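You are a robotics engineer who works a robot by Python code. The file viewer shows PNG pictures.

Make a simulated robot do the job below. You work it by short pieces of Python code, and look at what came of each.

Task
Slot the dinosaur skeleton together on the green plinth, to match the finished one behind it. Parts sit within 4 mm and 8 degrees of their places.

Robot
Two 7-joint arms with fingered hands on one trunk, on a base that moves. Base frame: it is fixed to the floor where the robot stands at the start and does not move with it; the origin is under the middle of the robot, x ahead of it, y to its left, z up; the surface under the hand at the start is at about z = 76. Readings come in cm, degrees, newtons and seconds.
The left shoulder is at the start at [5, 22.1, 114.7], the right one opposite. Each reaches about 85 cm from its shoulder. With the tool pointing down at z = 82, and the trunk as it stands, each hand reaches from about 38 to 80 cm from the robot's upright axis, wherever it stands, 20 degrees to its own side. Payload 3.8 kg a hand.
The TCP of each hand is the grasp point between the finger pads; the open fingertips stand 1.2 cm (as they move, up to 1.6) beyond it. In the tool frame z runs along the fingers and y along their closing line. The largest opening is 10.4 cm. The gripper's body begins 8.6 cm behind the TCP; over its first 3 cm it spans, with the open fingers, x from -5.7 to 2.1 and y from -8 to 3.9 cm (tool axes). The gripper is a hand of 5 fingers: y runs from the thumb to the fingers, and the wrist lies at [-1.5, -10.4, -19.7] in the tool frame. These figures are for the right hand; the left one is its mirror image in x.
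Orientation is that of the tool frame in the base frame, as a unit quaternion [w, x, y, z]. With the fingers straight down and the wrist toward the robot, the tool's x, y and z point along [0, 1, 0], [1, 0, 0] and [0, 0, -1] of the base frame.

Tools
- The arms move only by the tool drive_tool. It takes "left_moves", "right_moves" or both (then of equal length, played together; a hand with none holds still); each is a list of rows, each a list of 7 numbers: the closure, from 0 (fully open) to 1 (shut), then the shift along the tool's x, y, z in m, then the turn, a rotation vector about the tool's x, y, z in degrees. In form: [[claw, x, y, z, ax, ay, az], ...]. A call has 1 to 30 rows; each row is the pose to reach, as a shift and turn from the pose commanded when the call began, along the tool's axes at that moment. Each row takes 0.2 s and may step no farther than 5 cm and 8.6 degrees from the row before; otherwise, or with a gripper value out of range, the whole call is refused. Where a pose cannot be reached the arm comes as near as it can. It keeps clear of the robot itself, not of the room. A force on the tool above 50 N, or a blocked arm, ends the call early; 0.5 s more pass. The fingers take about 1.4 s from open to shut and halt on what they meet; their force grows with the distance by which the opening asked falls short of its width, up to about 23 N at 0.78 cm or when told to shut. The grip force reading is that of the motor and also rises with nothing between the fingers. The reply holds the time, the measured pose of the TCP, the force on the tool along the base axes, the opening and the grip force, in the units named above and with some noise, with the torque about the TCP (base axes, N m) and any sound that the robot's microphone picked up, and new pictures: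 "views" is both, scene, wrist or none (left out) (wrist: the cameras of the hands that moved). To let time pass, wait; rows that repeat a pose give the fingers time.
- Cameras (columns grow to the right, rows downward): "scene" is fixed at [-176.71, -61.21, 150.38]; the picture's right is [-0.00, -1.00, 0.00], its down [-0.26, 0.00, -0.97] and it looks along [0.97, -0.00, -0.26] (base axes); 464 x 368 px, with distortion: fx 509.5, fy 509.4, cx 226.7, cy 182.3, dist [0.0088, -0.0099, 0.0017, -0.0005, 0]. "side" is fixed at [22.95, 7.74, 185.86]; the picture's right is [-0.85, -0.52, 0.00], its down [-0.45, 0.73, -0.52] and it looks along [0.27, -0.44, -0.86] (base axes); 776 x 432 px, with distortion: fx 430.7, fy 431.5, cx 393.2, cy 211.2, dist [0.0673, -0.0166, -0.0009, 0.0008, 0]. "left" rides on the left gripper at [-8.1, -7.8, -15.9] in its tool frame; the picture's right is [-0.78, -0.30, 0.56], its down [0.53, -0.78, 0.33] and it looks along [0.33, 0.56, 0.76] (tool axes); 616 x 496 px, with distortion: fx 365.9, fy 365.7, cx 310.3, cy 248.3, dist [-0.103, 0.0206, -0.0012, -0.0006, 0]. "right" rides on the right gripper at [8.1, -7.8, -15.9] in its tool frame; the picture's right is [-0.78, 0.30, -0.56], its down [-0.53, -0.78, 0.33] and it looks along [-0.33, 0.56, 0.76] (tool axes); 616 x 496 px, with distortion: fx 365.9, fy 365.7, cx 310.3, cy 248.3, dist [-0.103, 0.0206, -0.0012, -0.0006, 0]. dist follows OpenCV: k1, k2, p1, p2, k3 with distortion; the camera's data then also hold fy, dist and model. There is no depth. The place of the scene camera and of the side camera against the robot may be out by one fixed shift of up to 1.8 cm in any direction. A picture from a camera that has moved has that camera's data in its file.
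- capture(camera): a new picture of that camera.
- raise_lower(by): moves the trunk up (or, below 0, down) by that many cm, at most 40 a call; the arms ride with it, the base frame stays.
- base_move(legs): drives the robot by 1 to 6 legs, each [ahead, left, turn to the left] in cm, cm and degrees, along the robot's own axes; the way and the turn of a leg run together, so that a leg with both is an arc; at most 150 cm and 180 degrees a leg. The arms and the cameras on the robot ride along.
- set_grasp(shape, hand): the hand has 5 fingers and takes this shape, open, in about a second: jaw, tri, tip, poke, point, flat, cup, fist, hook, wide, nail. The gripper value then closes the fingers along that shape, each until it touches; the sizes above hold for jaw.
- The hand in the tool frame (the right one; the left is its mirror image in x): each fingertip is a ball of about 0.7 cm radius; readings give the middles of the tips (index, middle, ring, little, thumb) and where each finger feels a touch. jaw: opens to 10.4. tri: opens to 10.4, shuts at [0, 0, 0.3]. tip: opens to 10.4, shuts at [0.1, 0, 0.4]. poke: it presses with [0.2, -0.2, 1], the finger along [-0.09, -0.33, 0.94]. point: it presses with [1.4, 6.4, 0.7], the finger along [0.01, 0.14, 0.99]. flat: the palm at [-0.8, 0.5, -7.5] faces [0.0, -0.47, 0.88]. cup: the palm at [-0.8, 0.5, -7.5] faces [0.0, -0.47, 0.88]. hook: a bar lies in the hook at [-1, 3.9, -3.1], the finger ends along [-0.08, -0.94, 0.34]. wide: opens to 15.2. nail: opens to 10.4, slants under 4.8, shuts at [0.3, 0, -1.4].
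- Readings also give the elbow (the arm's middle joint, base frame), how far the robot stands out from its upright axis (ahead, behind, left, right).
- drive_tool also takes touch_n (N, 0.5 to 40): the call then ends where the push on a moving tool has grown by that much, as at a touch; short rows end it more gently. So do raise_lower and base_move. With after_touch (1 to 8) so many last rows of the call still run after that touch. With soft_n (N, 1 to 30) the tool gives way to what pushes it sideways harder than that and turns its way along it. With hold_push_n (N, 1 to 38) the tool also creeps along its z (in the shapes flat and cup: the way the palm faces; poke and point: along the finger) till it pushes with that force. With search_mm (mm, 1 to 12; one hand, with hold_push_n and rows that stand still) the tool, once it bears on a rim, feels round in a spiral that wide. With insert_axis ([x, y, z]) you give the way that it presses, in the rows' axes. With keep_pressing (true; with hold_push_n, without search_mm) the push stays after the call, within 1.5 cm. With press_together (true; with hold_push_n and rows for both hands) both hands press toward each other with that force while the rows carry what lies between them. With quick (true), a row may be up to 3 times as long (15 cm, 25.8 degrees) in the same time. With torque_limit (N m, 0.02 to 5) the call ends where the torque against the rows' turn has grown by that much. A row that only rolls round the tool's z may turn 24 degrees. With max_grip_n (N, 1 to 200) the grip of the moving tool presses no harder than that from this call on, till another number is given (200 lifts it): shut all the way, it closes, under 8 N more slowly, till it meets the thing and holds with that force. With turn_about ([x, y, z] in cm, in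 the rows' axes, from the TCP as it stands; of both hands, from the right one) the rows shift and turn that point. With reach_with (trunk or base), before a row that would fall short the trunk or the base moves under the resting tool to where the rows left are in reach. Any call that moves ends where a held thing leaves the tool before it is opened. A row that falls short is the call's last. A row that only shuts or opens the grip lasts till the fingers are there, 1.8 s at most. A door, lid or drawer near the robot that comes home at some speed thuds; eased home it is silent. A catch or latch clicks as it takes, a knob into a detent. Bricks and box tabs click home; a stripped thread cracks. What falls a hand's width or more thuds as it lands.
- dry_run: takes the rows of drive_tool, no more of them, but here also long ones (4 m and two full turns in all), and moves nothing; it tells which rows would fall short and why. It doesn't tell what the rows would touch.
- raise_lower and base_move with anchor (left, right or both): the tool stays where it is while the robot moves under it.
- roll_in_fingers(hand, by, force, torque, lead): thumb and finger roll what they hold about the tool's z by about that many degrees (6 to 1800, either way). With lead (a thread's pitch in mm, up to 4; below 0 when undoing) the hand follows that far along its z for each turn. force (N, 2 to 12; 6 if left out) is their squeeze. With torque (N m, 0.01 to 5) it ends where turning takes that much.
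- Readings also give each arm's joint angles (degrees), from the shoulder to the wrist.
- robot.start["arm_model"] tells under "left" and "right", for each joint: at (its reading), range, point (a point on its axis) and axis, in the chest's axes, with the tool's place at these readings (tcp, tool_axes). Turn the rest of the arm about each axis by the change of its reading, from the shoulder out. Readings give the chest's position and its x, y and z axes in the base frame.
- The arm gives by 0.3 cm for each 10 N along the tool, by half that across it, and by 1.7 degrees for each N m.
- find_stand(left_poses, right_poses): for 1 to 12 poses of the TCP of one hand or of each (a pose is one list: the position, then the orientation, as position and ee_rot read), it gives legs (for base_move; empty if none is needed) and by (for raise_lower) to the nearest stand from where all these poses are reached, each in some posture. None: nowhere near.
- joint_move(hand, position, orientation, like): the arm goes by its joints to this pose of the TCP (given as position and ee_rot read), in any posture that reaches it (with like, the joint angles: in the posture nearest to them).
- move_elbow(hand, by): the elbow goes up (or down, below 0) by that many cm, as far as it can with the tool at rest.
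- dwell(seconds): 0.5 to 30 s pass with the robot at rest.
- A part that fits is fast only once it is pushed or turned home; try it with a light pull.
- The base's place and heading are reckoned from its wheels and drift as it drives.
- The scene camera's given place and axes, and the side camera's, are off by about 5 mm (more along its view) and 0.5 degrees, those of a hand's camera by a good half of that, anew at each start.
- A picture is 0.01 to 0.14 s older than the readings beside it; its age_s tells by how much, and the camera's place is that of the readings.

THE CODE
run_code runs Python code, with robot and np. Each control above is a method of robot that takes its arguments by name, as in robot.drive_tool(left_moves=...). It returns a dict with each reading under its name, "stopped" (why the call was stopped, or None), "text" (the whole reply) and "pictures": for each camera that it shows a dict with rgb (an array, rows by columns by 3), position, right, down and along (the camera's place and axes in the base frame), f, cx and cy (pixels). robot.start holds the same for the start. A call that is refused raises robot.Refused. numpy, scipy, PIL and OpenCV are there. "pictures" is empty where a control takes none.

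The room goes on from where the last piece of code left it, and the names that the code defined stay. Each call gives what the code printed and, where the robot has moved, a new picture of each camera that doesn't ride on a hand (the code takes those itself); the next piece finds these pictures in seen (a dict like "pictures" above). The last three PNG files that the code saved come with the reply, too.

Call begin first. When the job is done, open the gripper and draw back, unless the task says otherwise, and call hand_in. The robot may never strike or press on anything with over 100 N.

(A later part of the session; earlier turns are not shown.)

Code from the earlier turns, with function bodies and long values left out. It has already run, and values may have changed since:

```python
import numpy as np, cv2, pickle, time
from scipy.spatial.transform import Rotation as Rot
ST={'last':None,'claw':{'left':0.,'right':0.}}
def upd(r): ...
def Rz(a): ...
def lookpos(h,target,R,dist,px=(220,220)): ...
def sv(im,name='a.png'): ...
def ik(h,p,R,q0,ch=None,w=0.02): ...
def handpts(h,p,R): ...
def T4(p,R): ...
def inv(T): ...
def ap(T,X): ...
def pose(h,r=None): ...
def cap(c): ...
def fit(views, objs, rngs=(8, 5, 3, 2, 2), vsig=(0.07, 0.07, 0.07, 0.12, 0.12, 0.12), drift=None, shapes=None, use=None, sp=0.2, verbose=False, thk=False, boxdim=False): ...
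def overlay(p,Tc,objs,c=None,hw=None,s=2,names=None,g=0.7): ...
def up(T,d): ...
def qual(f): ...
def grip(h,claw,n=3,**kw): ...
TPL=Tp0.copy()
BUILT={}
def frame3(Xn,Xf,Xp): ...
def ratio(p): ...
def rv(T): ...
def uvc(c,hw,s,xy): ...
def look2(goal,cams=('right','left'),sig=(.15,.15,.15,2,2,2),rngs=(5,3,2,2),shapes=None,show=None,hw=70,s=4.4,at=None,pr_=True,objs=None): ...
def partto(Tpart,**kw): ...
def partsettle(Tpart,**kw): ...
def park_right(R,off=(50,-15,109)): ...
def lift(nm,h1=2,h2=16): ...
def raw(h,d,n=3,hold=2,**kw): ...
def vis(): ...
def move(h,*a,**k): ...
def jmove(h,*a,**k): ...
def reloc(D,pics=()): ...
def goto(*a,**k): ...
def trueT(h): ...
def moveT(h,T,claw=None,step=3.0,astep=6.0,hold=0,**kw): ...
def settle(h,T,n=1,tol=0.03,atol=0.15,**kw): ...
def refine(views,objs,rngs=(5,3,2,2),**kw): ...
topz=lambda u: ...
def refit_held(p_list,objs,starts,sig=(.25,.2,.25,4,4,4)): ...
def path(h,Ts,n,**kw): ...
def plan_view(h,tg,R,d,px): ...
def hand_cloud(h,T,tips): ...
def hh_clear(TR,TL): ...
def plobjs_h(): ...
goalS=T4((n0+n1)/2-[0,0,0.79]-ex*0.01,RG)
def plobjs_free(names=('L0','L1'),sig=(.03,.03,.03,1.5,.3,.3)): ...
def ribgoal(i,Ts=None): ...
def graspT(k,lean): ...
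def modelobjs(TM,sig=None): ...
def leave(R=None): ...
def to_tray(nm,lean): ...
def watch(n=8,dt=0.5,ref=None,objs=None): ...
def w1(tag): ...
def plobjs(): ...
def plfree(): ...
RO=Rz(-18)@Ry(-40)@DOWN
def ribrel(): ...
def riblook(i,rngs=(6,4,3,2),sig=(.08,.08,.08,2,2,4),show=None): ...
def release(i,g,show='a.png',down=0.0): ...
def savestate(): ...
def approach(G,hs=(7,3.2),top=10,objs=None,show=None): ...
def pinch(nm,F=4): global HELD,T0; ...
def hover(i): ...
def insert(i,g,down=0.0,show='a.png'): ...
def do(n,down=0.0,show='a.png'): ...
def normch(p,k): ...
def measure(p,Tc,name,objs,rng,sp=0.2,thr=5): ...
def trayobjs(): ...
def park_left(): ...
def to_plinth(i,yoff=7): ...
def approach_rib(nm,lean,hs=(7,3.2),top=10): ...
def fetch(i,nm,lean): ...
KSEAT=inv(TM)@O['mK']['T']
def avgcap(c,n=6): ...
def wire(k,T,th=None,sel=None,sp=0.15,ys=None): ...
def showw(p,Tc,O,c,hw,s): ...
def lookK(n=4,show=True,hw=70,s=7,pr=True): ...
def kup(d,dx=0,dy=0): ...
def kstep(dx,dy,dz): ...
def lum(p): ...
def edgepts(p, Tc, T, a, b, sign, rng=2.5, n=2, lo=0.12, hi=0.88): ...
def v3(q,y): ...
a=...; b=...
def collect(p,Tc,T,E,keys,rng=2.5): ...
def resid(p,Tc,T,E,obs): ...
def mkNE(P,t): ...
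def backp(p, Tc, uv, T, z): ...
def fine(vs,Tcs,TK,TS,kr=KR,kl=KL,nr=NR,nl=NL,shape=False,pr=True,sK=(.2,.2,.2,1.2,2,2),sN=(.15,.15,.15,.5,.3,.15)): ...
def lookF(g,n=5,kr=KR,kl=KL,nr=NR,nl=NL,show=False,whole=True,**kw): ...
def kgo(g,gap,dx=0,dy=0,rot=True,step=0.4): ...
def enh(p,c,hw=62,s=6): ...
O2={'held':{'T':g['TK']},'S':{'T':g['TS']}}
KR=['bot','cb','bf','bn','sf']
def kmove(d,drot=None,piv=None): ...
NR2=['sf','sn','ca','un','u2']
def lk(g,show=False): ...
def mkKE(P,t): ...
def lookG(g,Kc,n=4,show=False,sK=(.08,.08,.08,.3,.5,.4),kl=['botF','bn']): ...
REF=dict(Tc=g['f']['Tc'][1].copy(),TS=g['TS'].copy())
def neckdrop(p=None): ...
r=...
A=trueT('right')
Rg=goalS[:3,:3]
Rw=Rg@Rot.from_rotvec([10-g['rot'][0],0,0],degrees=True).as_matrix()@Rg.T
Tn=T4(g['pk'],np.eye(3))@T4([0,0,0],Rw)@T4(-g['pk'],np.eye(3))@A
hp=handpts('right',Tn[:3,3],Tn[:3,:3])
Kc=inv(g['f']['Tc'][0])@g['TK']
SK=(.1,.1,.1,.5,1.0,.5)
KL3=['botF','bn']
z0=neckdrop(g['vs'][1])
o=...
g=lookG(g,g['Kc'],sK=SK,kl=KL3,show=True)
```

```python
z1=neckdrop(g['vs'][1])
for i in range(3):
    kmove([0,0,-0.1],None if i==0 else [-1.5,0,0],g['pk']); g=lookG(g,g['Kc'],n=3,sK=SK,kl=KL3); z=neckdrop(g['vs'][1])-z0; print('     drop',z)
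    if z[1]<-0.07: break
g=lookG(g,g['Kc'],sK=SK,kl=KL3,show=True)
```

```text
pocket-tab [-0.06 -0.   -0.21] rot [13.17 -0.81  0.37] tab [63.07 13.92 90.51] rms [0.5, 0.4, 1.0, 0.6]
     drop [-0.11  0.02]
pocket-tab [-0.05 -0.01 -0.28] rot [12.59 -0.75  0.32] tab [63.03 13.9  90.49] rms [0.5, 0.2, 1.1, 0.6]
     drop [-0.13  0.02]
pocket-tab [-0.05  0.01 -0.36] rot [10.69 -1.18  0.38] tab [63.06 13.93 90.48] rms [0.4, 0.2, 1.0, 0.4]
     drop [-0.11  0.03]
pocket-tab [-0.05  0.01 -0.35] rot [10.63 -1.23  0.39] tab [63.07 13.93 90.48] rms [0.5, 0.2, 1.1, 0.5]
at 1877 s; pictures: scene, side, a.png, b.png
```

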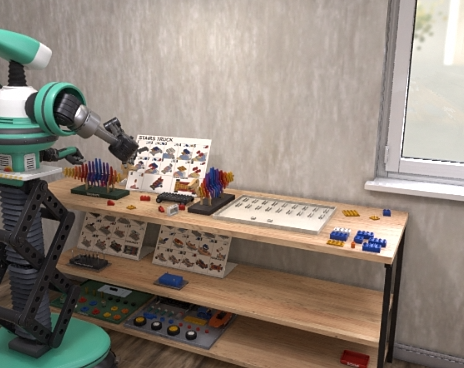

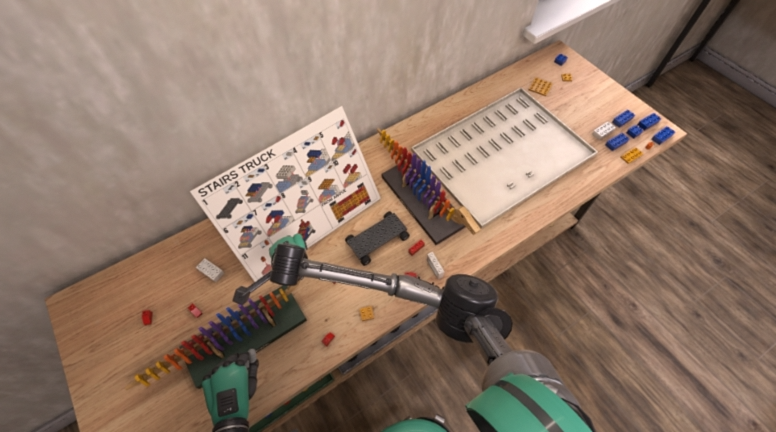

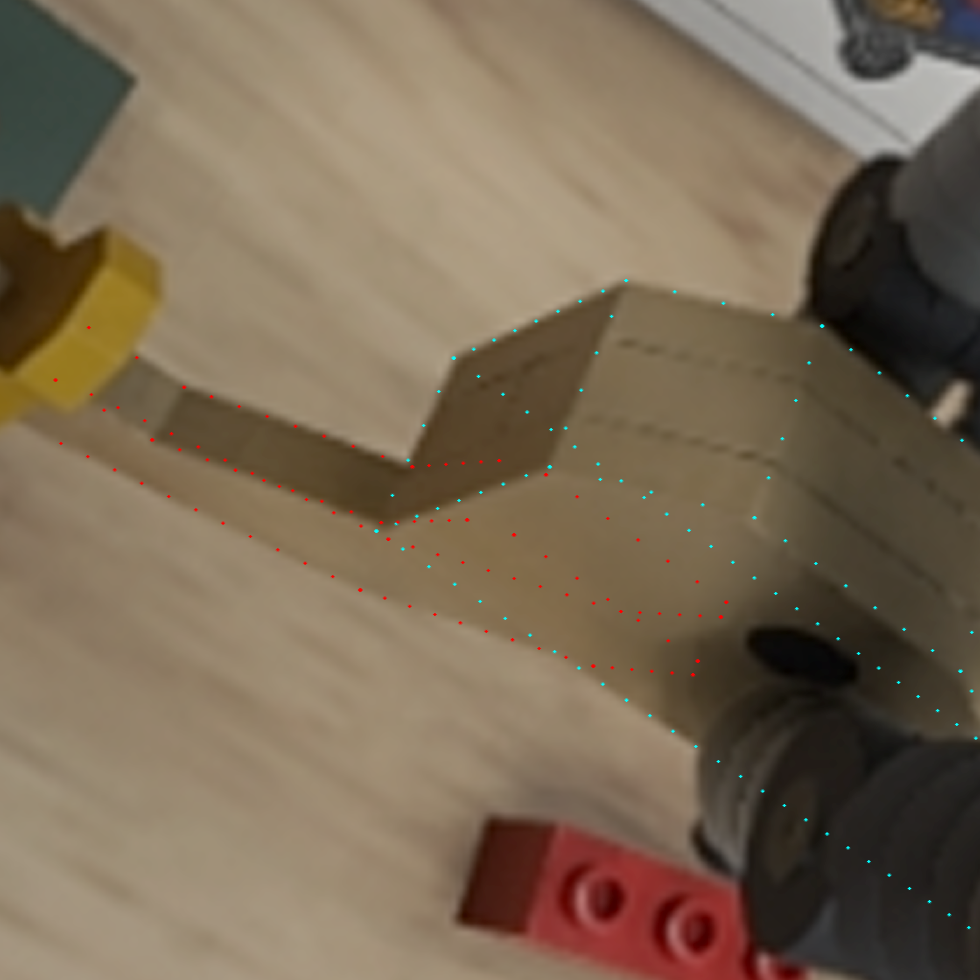

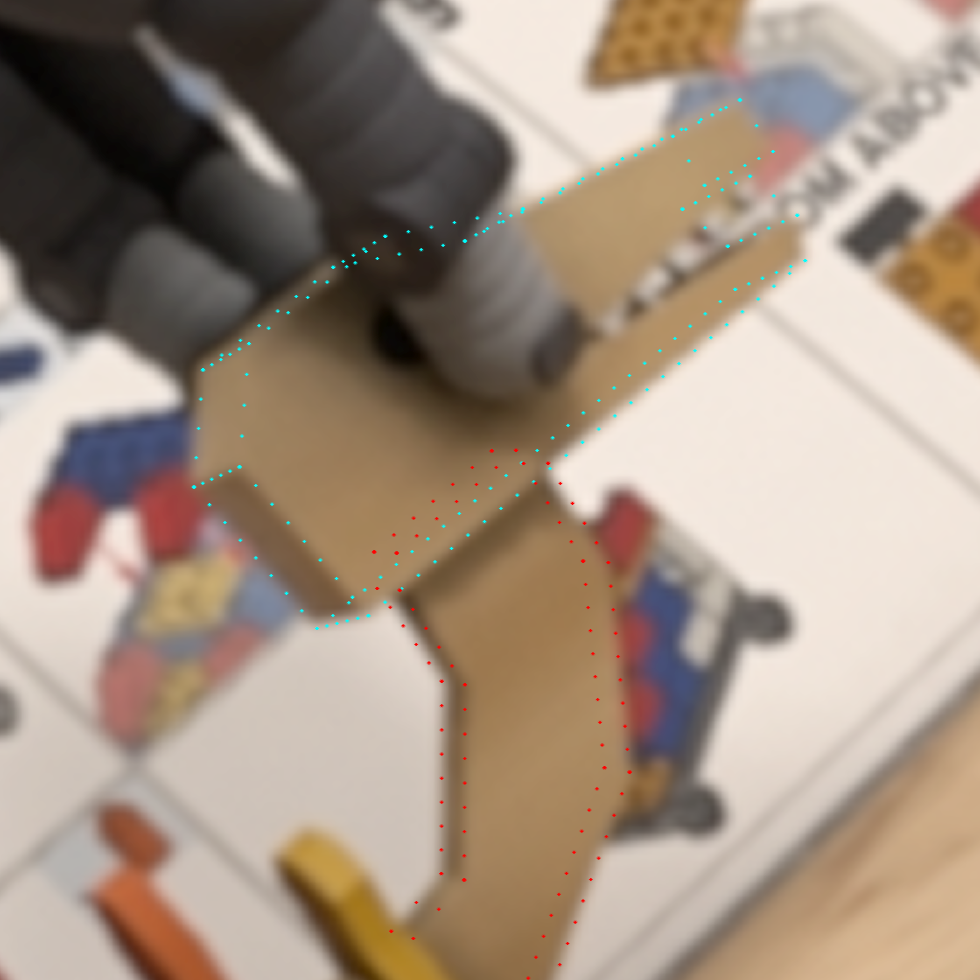

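```python
for i in range(5):
    ro=g['rot']; dr=[-np.clip(ro[0]-0.5,0,2.4),np.clip(-ro[1]*0.5,-.5,.5),0]
    dy=-np.clip((63.22-g['top'][0])*0.6,-.05,.05)
    kmove([0,dy,-0.05],dr,g['pk']); g=lookG(g,g['Kc'],n=3,sK=SK,kl=KL3); z=neckdrop(g['vs'][1])-z0; print('     drop',z,np.round(dr,1),round(dy,2))
    if z[1]<-0.07 or g['rot'][0]<1.2: break
g=lookG(g,g['Kc'],sK=SK,kl=KL3,show=True)
```

```text
pocket-tab [-0.03  0.   -0.43] rot [ 8.53 -0.8   0.32] tab [63.06 13.93 90.47] rms [0.6, 0.5, 0.9, 0.5]
     drop [-0.11  0.03] [-2.4  0.5  0. ] -0.05
pocket-tab [-0.29 -0.14 -0.57] rot [ 7.02 -1.73  0.41] tab [62.96 13.97 90.58] rms [0.8, 7.6, 0.6, 1.0]
     drop [-0.1   0.03] [-2.4  0.4  0. ] -0.05
pocket-tab [-0.12 -0.02 -0.49] rot [ 2.54 -0.37  0.13] tab [63.16 13.95 90.5 ] rms [1.3, 0.3, 1.0, 0.8]
     drop [-0.05  0.  ] [-2.4  0.5  0. ] -0.05
pocket-tab [-0.03  0.   -0.52] rot [0.24 0.3  0.32] tab [63.21 13.93 90.46] rms [2.9, 2.6, 0.9, 1.1]
     drop [-0.03 -0.02] [-2.   0.2  0. ] -0.04
pocket-tab [-0.    0.01 -0.5 ] rot [0.25 0.52 0.3 ] tab [63.21 13.92 90.45] rms [3.2, 2.9, 0.8, 1.0]
at 1885 s; pictures: scene, side, a.png, b.png
```

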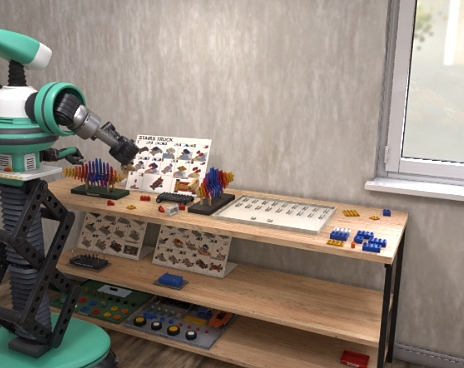

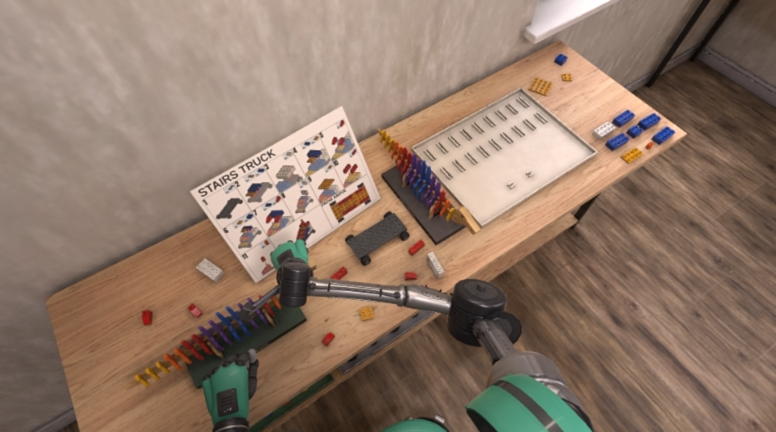

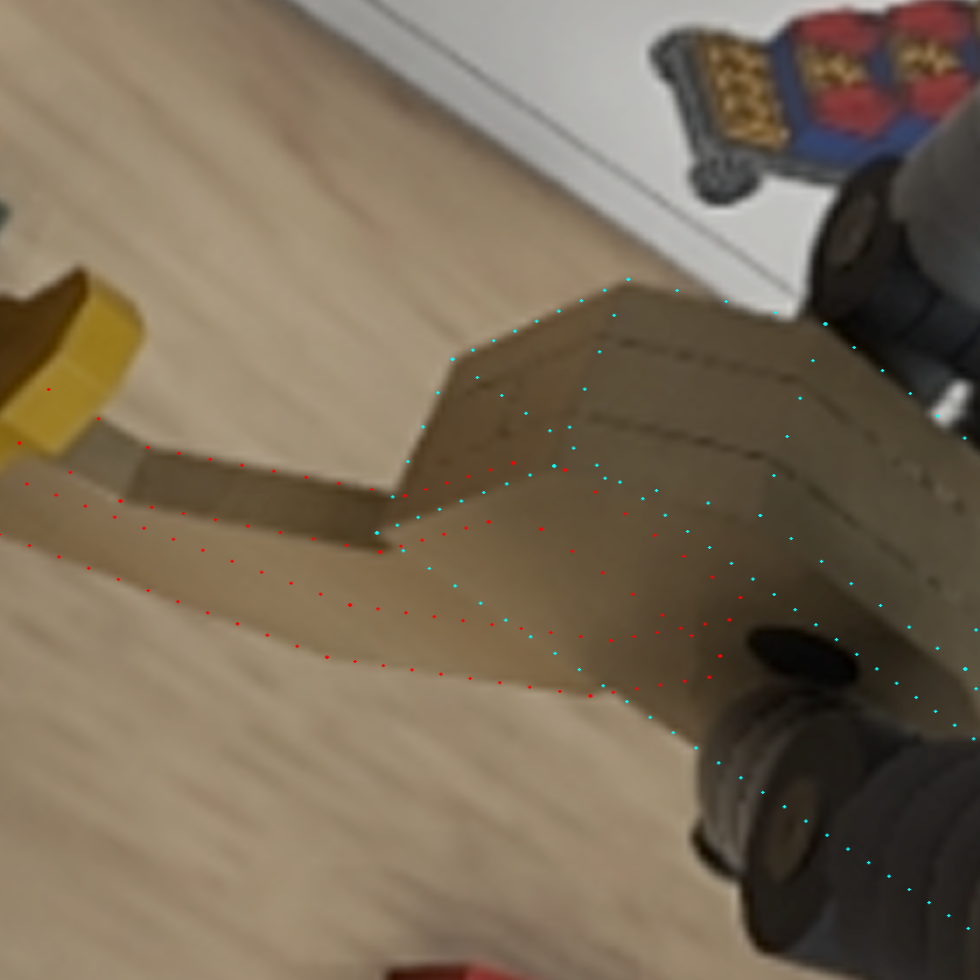

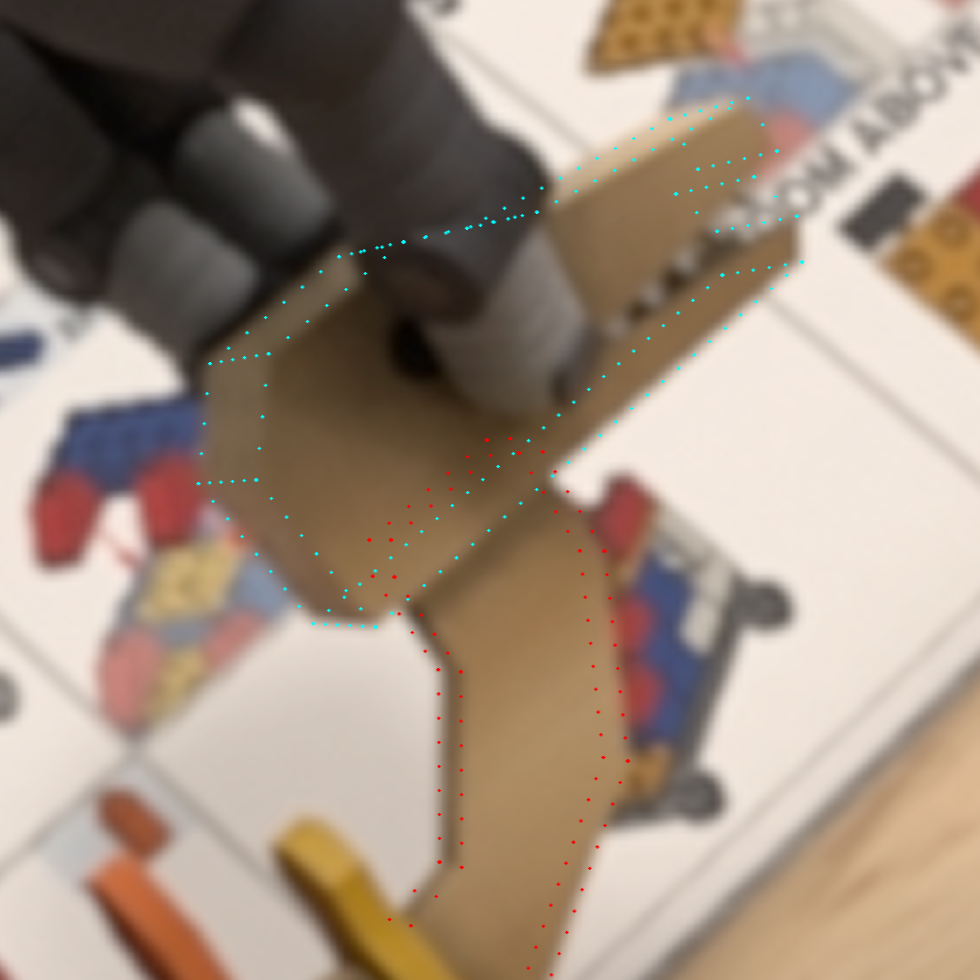

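```python
KR3=['cbF','bf','bnT','botT']; SK=(.08,.08,.08,.4,.8,.4)
for i in range(8):
    dy=-np.clip((63.23-g['top'][0])*0.5,-.03,.03)
    kmove([0,dy,-0.17 if g['off'][2]>-1.15 else -0.1]); g=lookG(g,g['Kc'],n=3,sK=SK,kl=['botF']); z=neckdrop(g['vs'][1])-z0; print('     drop',z,ST['last']['right_contact_force'])
    if z[1]<-0.06: break
g=lookG(g,g['Kc'],sK=SK,kl=['botF'],show=True)
```

```text
pocket-tab [-0.04  0.02 -0.68] rot [0.75 0.7  0.02] tab [63.2  13.92 90.44] rms [0.2, 0.1, 0.8, 1.2]
     drop [-0.06  0.  ] [-1.4, 0.0, -0.8]
pocket-tab [-0.04  0.01 -0.87] rot [0.55 0.62 0.05] tab [63.21 13.9  90.46] rms [0.4, 0.2, 0.8, 2.1]
     drop [-0.04  0.  ] [0.6, -0.2, 0.0]
pocket-tab [-0.03  0.   -1.  ] rot [0.53 0.81 0.01] tab [63.23 13.9  90.44] rms [0.4, 0.1, 0.8, 3.3]
     drop [-0.04  0.  ] [0.1, 0.0, -0.5]
pocket-tab [-0.04  0.01 -1.14] rot [ 0.41  1.13 -0.  ] tab [63.23 13.91 90.43] rms [0.3, 0.1, 0.7, 4.3]
     drop [-0.04 -0.03] [0.7, 0.0, 0.3]
pocket-tab [-0.03  0.   -1.31] rot [ 0.43  1.06 -0.06] tab [63.23 13.91 90.45] rms [0.3, 0.1, 0.6, 4.3]
     drop [-0.02 -0.02] [-1.0, 0.0, -0.4]
pocket-tab [-0.03  0.01 -1.43] rot [ 0.92  0.79 -0.15] tab [63.2  13.88 90.46] rms [0.5, 0.1, 0.7, 4.0]
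     drop [-0.06 -0.  ] [-0.3, 0.3, 0.7]
pocket-tab [-0.03 -0.01 -1.43] rot [ 0.94  0.22 -0.41] tab [63.2  13.91 90.4 ] rms [0.5, 0.1, 0.7, 0.9]
     drop [ 0. -0.] [-0.3, -1.5, 1.6]
pocket-tab [-0.03 -0.01 -1.42] rot [ 0.94  0.04 -0.34] tab [63.2  13.91 90.37] rms [0.4, 0.2, 0.6, 1.7]
     drop [ 0.01 -0.03] [0.6, -0.3, 0.7]
pocket-tab [-0.06 -0.   -1.43] rot [ 1.05 -0.44 -0.24] tab [63.2  13.94 90.39] rms [0.3, 0.3, 0.7, 0.5]
at 1894 s; pictures: scene, side, a.png, b.png
```

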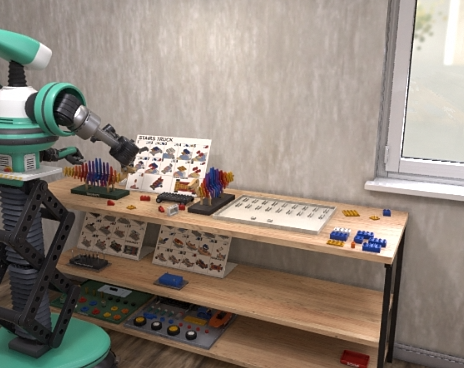

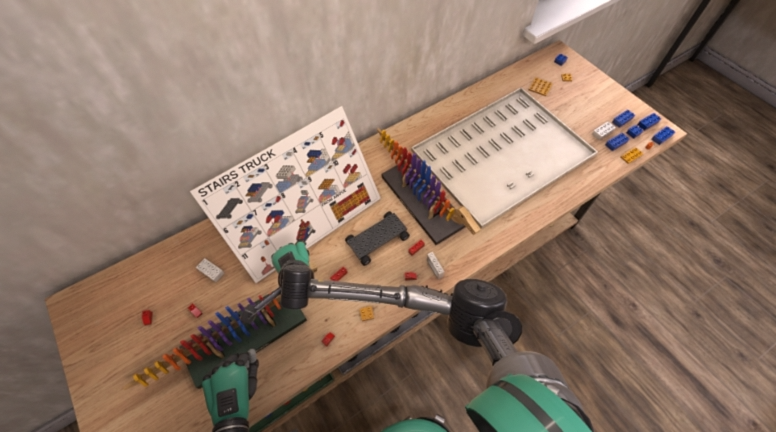

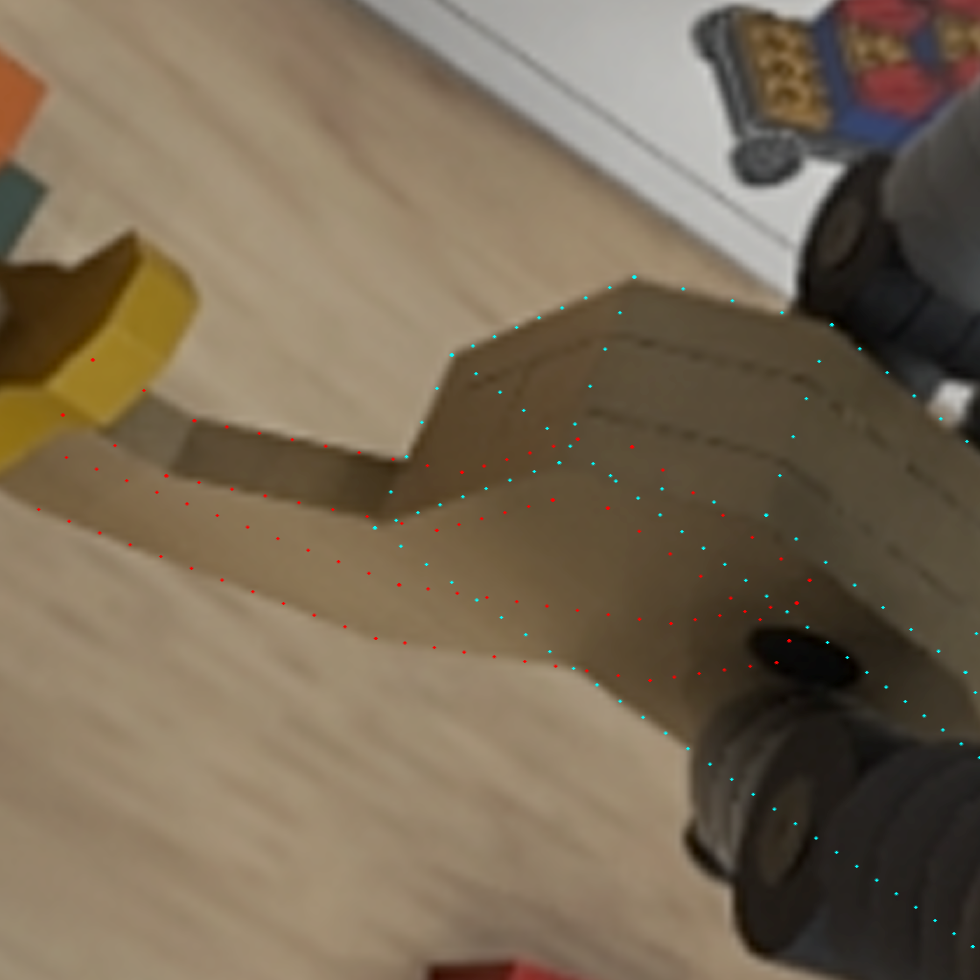

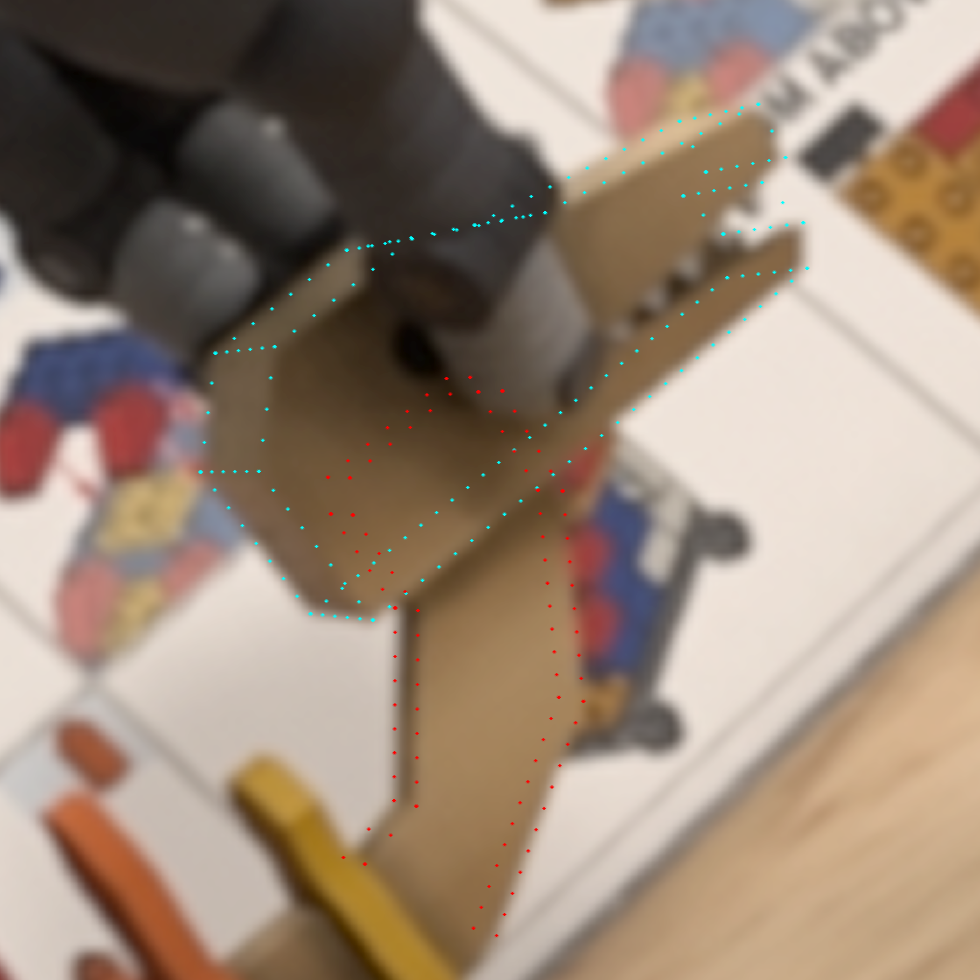

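```python
kmove([0,0,0.13]); g=lookG(g,g['Kc'],n=3,sK=SK,kl=['botF'])
TKseat=g['TK'].copy()
rows=[[c,0,0,0,0,0,0] for c in (0.9,0.86,0.83,0.8,0.75,0.7,0.66,0.66)]
ST['claw']['right']=0.66
r=upd(robot.drive_tool(right_moves=rows)); print(r['right_finger_gap'],r['right_touch'],r['stopped'])
upd(robot.dwell(seconds=0.6))
a=cap('right'); b=cap('left')
O2={'held':{'T':TKseat},'S':{'T':g['TS']}}
sv(showw(a,g['f']['Tc'][0],O2,ap(TKseat,[0,0,1]),100,4),'a.png'); sv(showw(b,g['f']['Tc'][1],O2,ap(TKseat,[-.5,0,0]),70,6),'b.png')
```

```text
pocket-tab [-0.02  0.01 -1.4 ] rot [ 0.97 -0.2  -0.42] tab [63.22 13.91 90.43] rms [0.4, 0.2, 0.7, 3.8]
Traceback (most recent call last):
  File "code141", line 5, in <module>
    r=upd(robot.drive_tool(right_moves=rows)); print(r['right_finger_gap'],r['right_touch'],r['stopped'])
                                                                           ~^^^^^^^^^^^^^^^
KeyError: 'right_touch'
at 1898 s; pictures: scene, side
```

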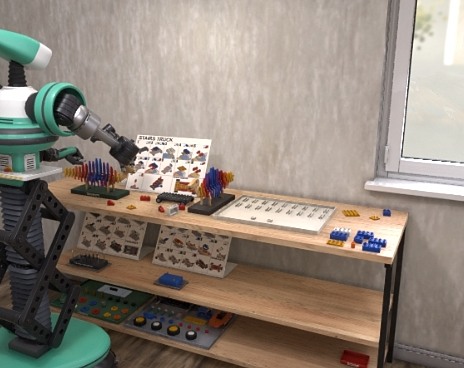

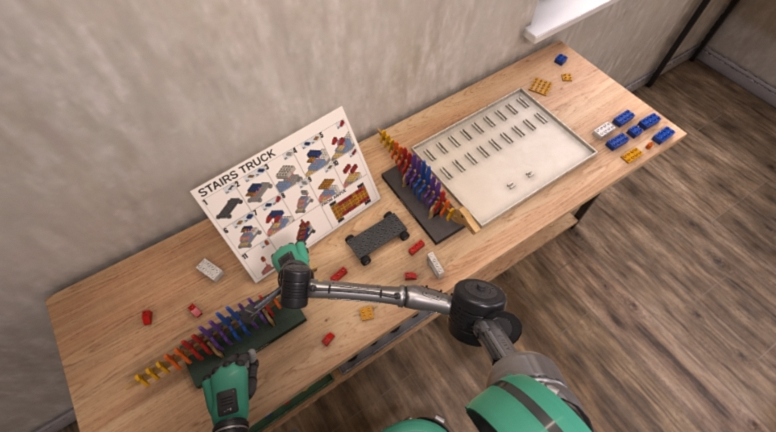

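```python
upd(robot.dwell(seconds=0.6)); print(ST['last']['right_finger_gap'],ST['last']['right_fingertips'],ST['last'].get('right_touch'))
a=cap('right'); b=cap('left')
O2={'held':{'T':TKseat},'S':{'T':g['TS']}}
sv(showw(a,g['f']['Tc'][0],O2,ap(TKseat,[-1,0,1]),110,4),'a.png'); sv(showw(b,g['f']['Tc'][1],O2,ap(TKseat,[-.5,0,0]),70,6),'b.png')
```

```text
3.46 [[0.84, 2.38, 0.46], [-0.75, 2.41, 0.41], [-2.53, -0.67, -5.47], [-3.68, -0.79, -6.21], [-0.15, -2.63, 0.33]] None
at 1898 s; pictures: scene, side, a.png, b.png
```

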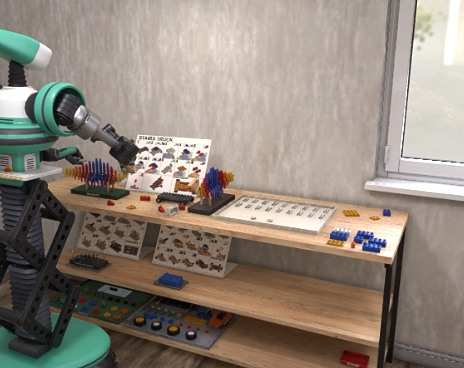

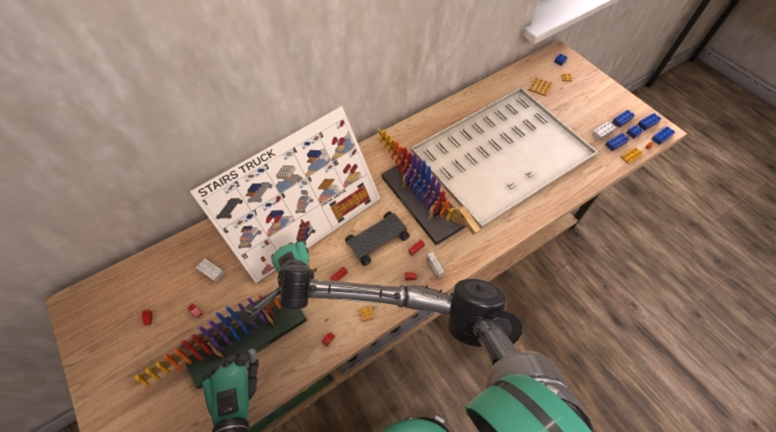

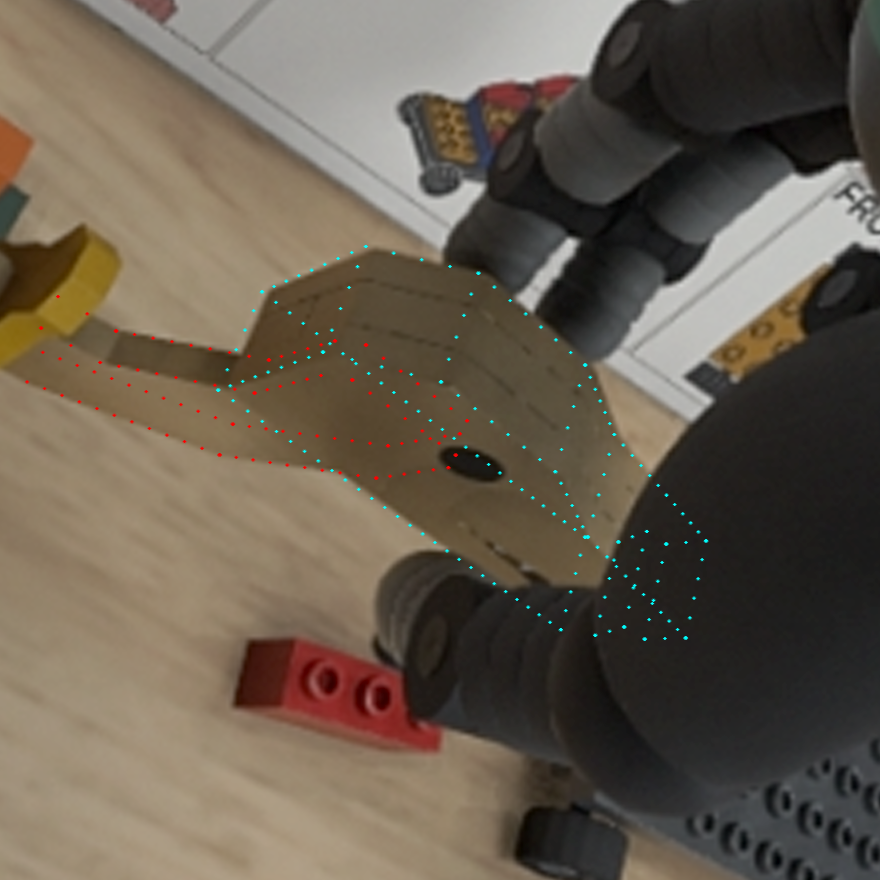

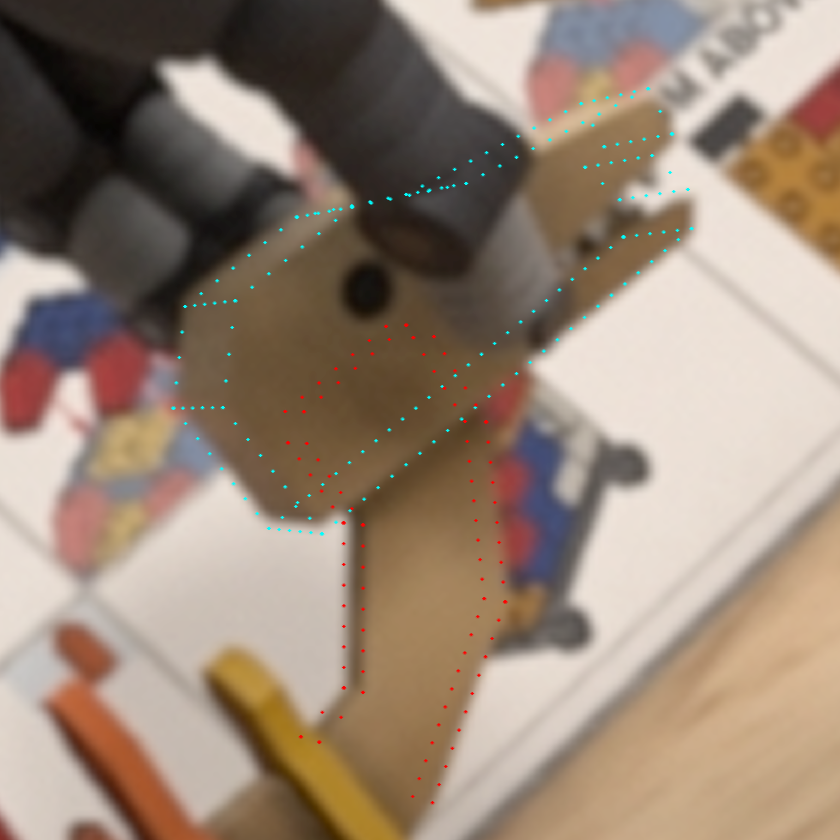

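```python
A=trueT('right'); moveT('right',up(A,4),step=0.8); moveT('right',up(A,11),step=2,hold=1)
BUILT['K']=('K',TKseat.copy(),{})
upd(robot.dwell(seconds=1.0))
vs=[avgcap('right',3),avgcap('left',3)]
def allfree():
    o=plfree(); o['K']['sig']=np.array([.15,.15,.15,2.5,3,2.5]); o['S']['sig']=np.array([.12,.08,.08,1.5,.5,.4])
    for n in o:
        if n[0]=='r': o[n]['sig']=np.array([.1,.1,.12,3,3,3])
        if n[0]=='L': o[n]['sig']=np.array([.08,.08,.08,1.5,1,1])
    return o
O=allfree(); f=refine(vs,O,rngs=(4,3,2,2),vsig=(.15,.15,.12,.2,.2,.2))
print(qual(f))
def report(O):
    D=inv(goalS)@O['S']['T']; print('S',D[:3,3],rv(D))
    D=inv(goalS@T4(KSEAT if np.ndim(KSEAT)==1 else KSEAT[:3,3],np.eye(3)))@O['K']['T']; print('K',D[:3,3],rv(D))
    for i in range(1,17):
        d=inv(ribgoal(i,goalS))@O['r%d'%i]['T']; print(i,O['r%d'%i]['k'],np.round(d[:3,3],2),np.round(rv(d),1))
    for n in ('L0','L1'):
        d=inv(TPL)@O[n]['T']; print(n,np.round(d[:3,3],2),np.round(rv(d),1))
report(O); print(KSEAT)
sv(overlay(vs[1],f['Tc'][1],O,s=2),'a.png'); sv(overlay(vs[0],f['Tc'][0],O,s=2),'b.png')
```

```text
(2771, 0.74)
S [-0.1  -0.05  0.05] [ 0.87  0.11 -0.51]
K [0.05 0.03 0.03] [ 0.51 -1.9  -0.14]
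1 Y [ 0.   -0.13 -0.02] [-0.9 -0.5 -1.8]
2 O [ 0.12 -0.24 -0.07] [-1.6 -1.4 -1.7]
3 R [ 0.08 -0.12 -0.07] [-0.2 -0.4 -0.4]
4 P [ 0.03 -0.18 -0.09] [-0.5  0.  -0. ]
5 P [ 0.04 -0.08 -0.06] [-0.   0.  -1.1]
6 B [ 0.13 -0.11 -0.04] [-0.1 -1.4 -0.5]
7 B [ 0.15 -0.05 -0.03] [-0.3 -1.3 -0.6]
8 P [ 0.18 -0.01 -0.02] [-0.2 -1.7  3.5]
9 P [ 0.08 -0.17 -0.03] [-1.3  0.   0.6]
10 R [ 0.09 -0.02  0.02] [0.4 0.4 0.7]
11 R [ 0.11 -0.03  0.  ] [0.3 0.  4.3]
12 O [0.16 0.05 0.  ] [ 1.8 -1.   5.3]
13 O [ 0.19 -0.02  0.01] [ 1.5 -1.7  2.3]
14 Y [ 0.15 -0.08  0.07] [0.7 0.1 2.6]
15 Y [ 0.1  -0.11  0.09] [0.6 0.4 1. ]
16 Y [ 0.11 -0.14  0.08] [ 1.  -0.2  1.1]
L0 [-0.03 -6.69 -1.12] [-2.2  0.4  0.9]
L1 [ 0.02  6.48 -1.17] [ 0.2 -0.4 -0.1]
[[  1.    -0.     0.   -16.22]
 [  0.     1.    -0.01   0.01]
 [ -0.     0.01   1.     5.93]
 [  0.     0.     0.     1.  ]]
at 1902 s; pictures: scene, side, a.png, b.png
```

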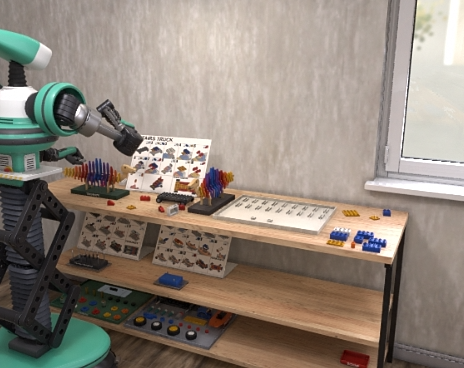

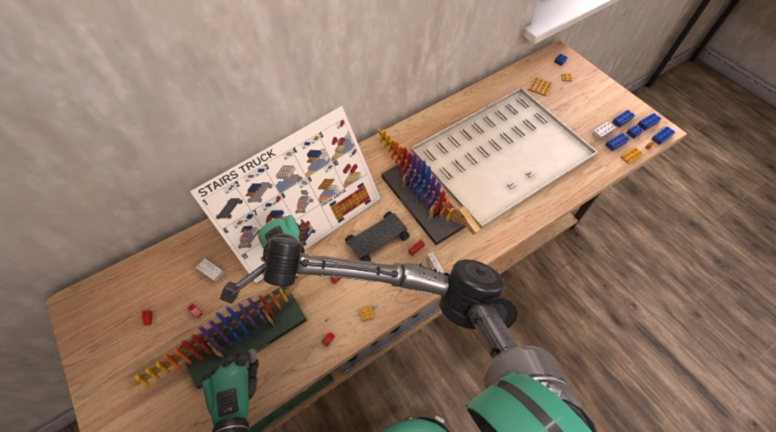

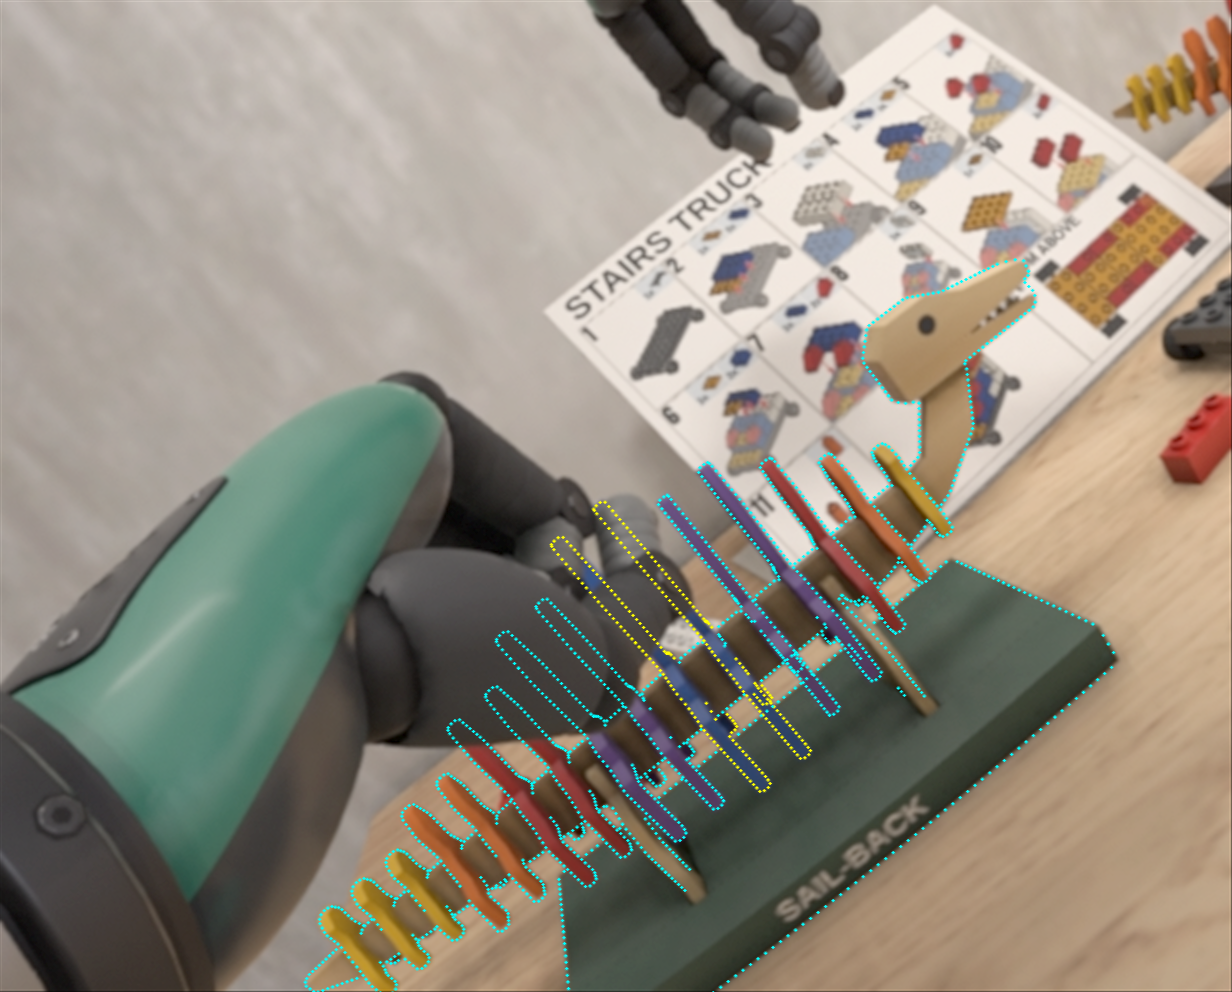

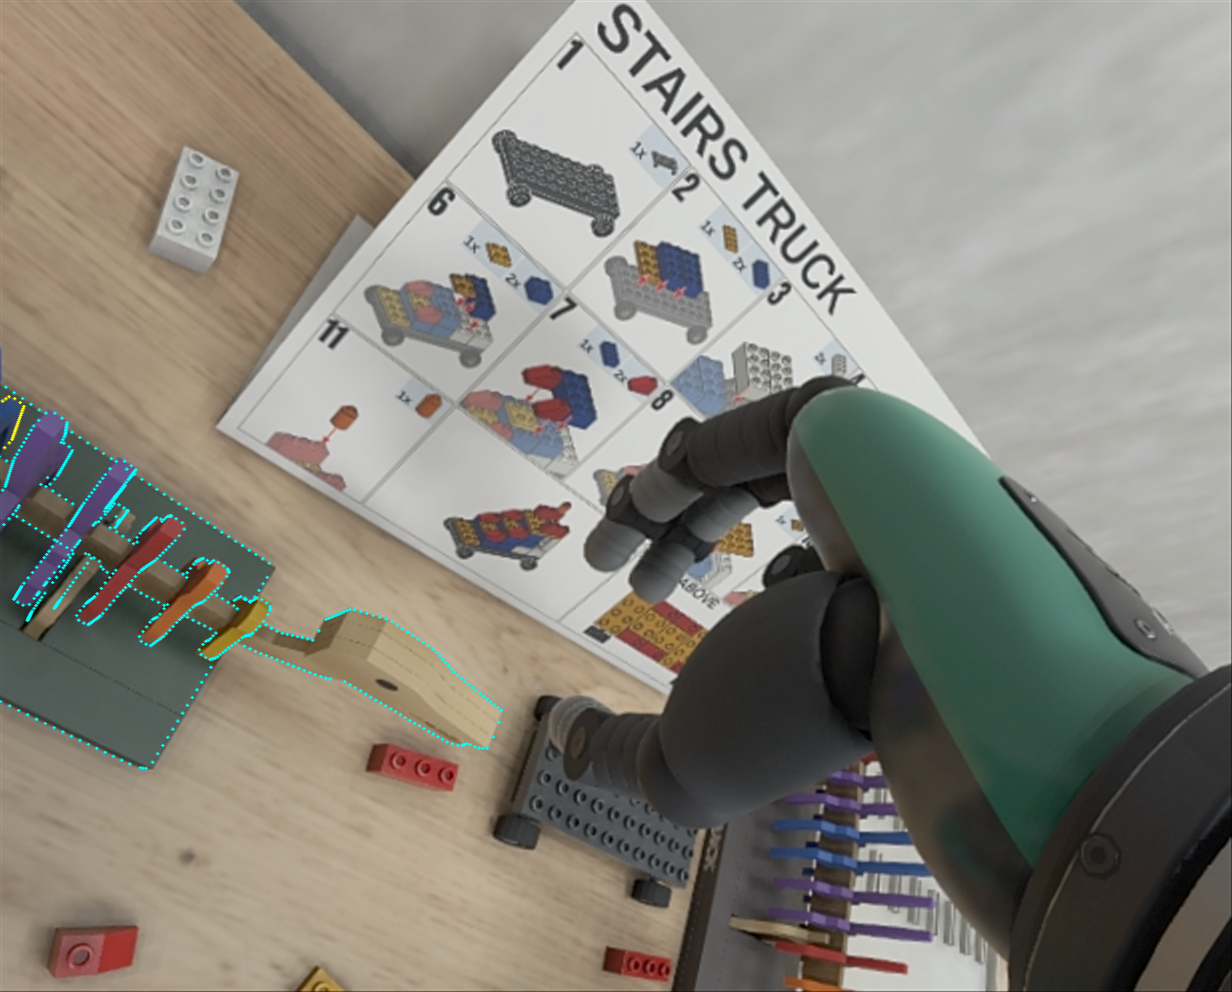

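```python
BUILT['K']=('K',O['K']['T'].copy(),{}); savestate()
FV=[vs[0],vs[1]]
p,R=pose('left'); 
pl2=lookpos('left',[63,38,87],RO,40,(440,230)); print(pl2, ik('left',pl2,RO,ST['last']['left_joint angles']))
move('left',p+np.array([-3,6,3]),R); move('left',pl2,RO); upd(robot.dwell(seconds=0.6)); FV.append(avgcap('left',3))
move('left',pl2+np.array([-3,8,6]),RO); print(pose('left')[0],ST['last']['left_joint angles'])
A=trueT('right'); print(A[:3,3])
for Y in (26,38):
    pt=np.array([62.5,Y,105.5]); print(ik('right',pt,A[:3,:3],ST['last']['right_joint angles']))
sv(FV[-1]['rgb'],'a.png')
```

```text
[45.45 51.07 95.05] (array([ 12.29, 102.17, -67.  , 129.02,  98.91,  43.88, -26.38]), np.float64(0.0062710864741305754), np.float64(14.982188031343071))
[ 42.61  59.01 101.07] [22.7, 120.3, -77.8, 128.8, 80.6, 45.9, 0.1]
[ 63.26  12.74 102.01]
(array([ 96.01,   7.19, -96.46,  81.92,  53.32, -83.32,  73.85]), np.float64(0.002822479800712479), np.float64(30.189764164160245))
(array([ 90.88, -18.81, -90.6 ,  50.71,  48.35, -83.53,  67.31]), np.float64(0.01635511406706038), np.float64(4.1851926196471645))
at 1906 s; pictures: scene, side, a.png
```

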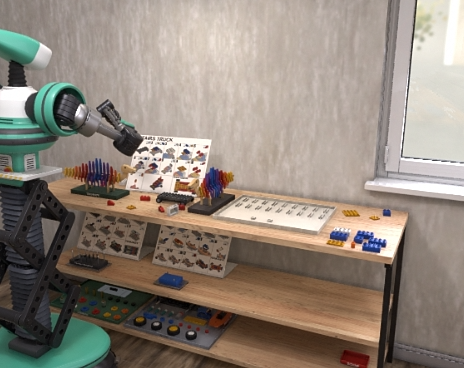

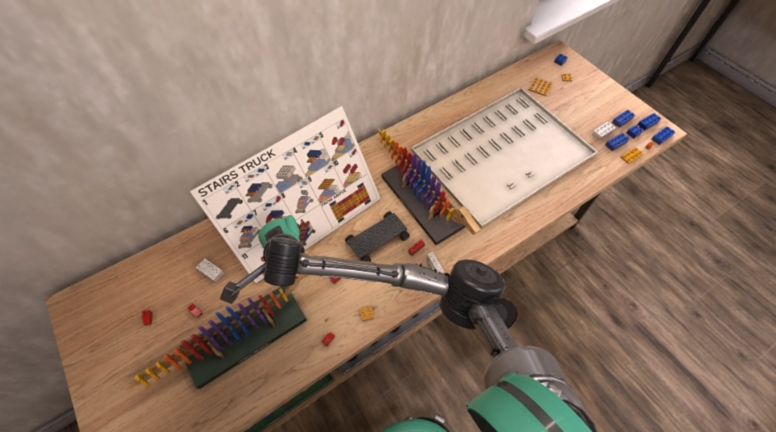

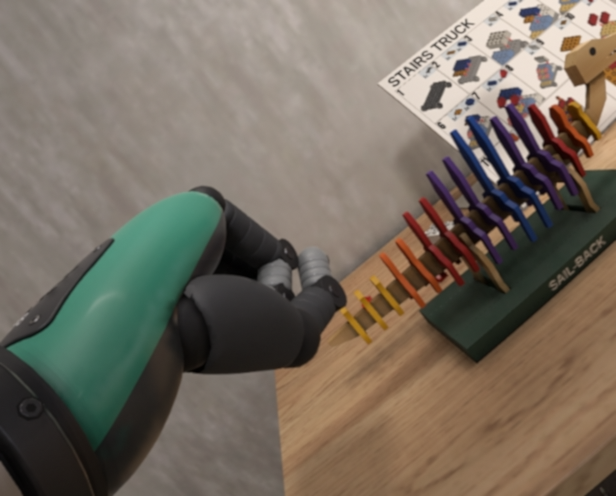

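```python
A=trueT('right'); R=Rz(20)@A[:3,:3]
for Y in (26,38):
    pt=np.array([62.0,Y,105.5]); q,e,m=ik('right',pt,R,ST['last']['right_joint angles']); print(e,m)
    if Y==26: move('right',A[:3,3]+np.array([-1,0,3.5]),A[:3,:3])
    if e<0.3 and m>5:
        r=move('right',pt,R); print(r['stopped'],pose('right')[0]); upd(robot.dwell(seconds=0.7)); FV.append(avgcap('right',3))
O=allfree(); f=fit(FV,O,rngs=(6,4,3,2,2),vsig=(.2,.2,.15,.25,.25,.25))
print(qual(f)); report(O)
print({n:np.round(f['sd'][('o',n)],2).tolist() for n in ('r1','r8','r12','r16','K','S')})
sv(overlay(FV[-1],f['Tc'][-1],O,s=2),'a.png'); sv(overlay(FV[-2],f['Tc'][-2],O,s=2),'b.png')
```

```text
0.001572454513025236 38.42567141810727
None [ 62.15  26.01 105.32]
0.006659843236899119 14.592795352107384
None [ 61.9   37.98 105.63]
(8725, 0.77)
S [-0.13 -0.01  0.12] [ 0.92  0.17 -0.41]
K [0.05 0.04 0.05] [ 0.68 -1.97  0.01]
1 Y [-0.01 -0.14  0.02] [-1.1 -0.6 -2.8]
2 O [ 0.05 -0.17 -0.1 ] [-1.  -0.3 -0.2]
3 R [ 0.05 -0.33 -0.06] [-1.6 -0.3 -6.4]
4 P [ 0.03 -0.18 -0.08] [-0.6  0.1  0. ]
5 P [ 0.01 -0.1  -0.06] [-0.1  0.1 -1.4]
6 B [ 0.08 -0.12 -0.05] [-0.3 -0.  -0.6]
7 B [ 0.09 -0.09 -0.05] [-0.1  0.  -1.2]
8 P [ 0.09 -0.11 -0.02] [-0.3 -0.   1.2]
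9 P [ 0.1  -0.07  0.  ] [-0.2 -0.1  2.1]
10 R [ 0.1  -0.07  0.04] [-0.2 -0.3 -0.2]
11 R [ 0.15 -0.09  0.01] [-0.2 -0.3  2. ]
12 O [ 0.15 -0.08  0.  ] [ 0.2 -0.1  2.4]
13 O [ 0.17 -0.15 -0.  ] [-0.3 -0.4 -2.3]
14 Y [ 0.18 -0.11  0.04] [-0.3  0.4 -0.3]
15 Y [ 0.14 -0.06  0.07] [0.2 0.5 0.8]
16 Y [ 0.2  -0.05  0.04] [0.4 0.  1. ]
L0 [-0.02 -6.74 -1.18] [1.2 0.1 0. ]
L1 [ 0.03  6.48 -1.17] [-0.2 -0.4  0.2]
{'r1': [0.03, 0.03, 0.04, 0.5, 0.56, 1.27], 'r8': [0.02, 0.02, 0.03, 0.14, 0.22, 0.29], 'r12': [0.03, 0.02, 0.04, 0.22, 0.38, 0.45], 'r16': [0.04, 0.03, 0.04, 0.43, 0.8, 0.85], 'K': [0.03, 0.03, 0.03, 0.44, 0.38, 0.28], 'S': [0.02, 0.02, 0.02, 0.28, 0.08, 0.07]}
at 1912 s; pictures: scene, side, a.png, b.png
```

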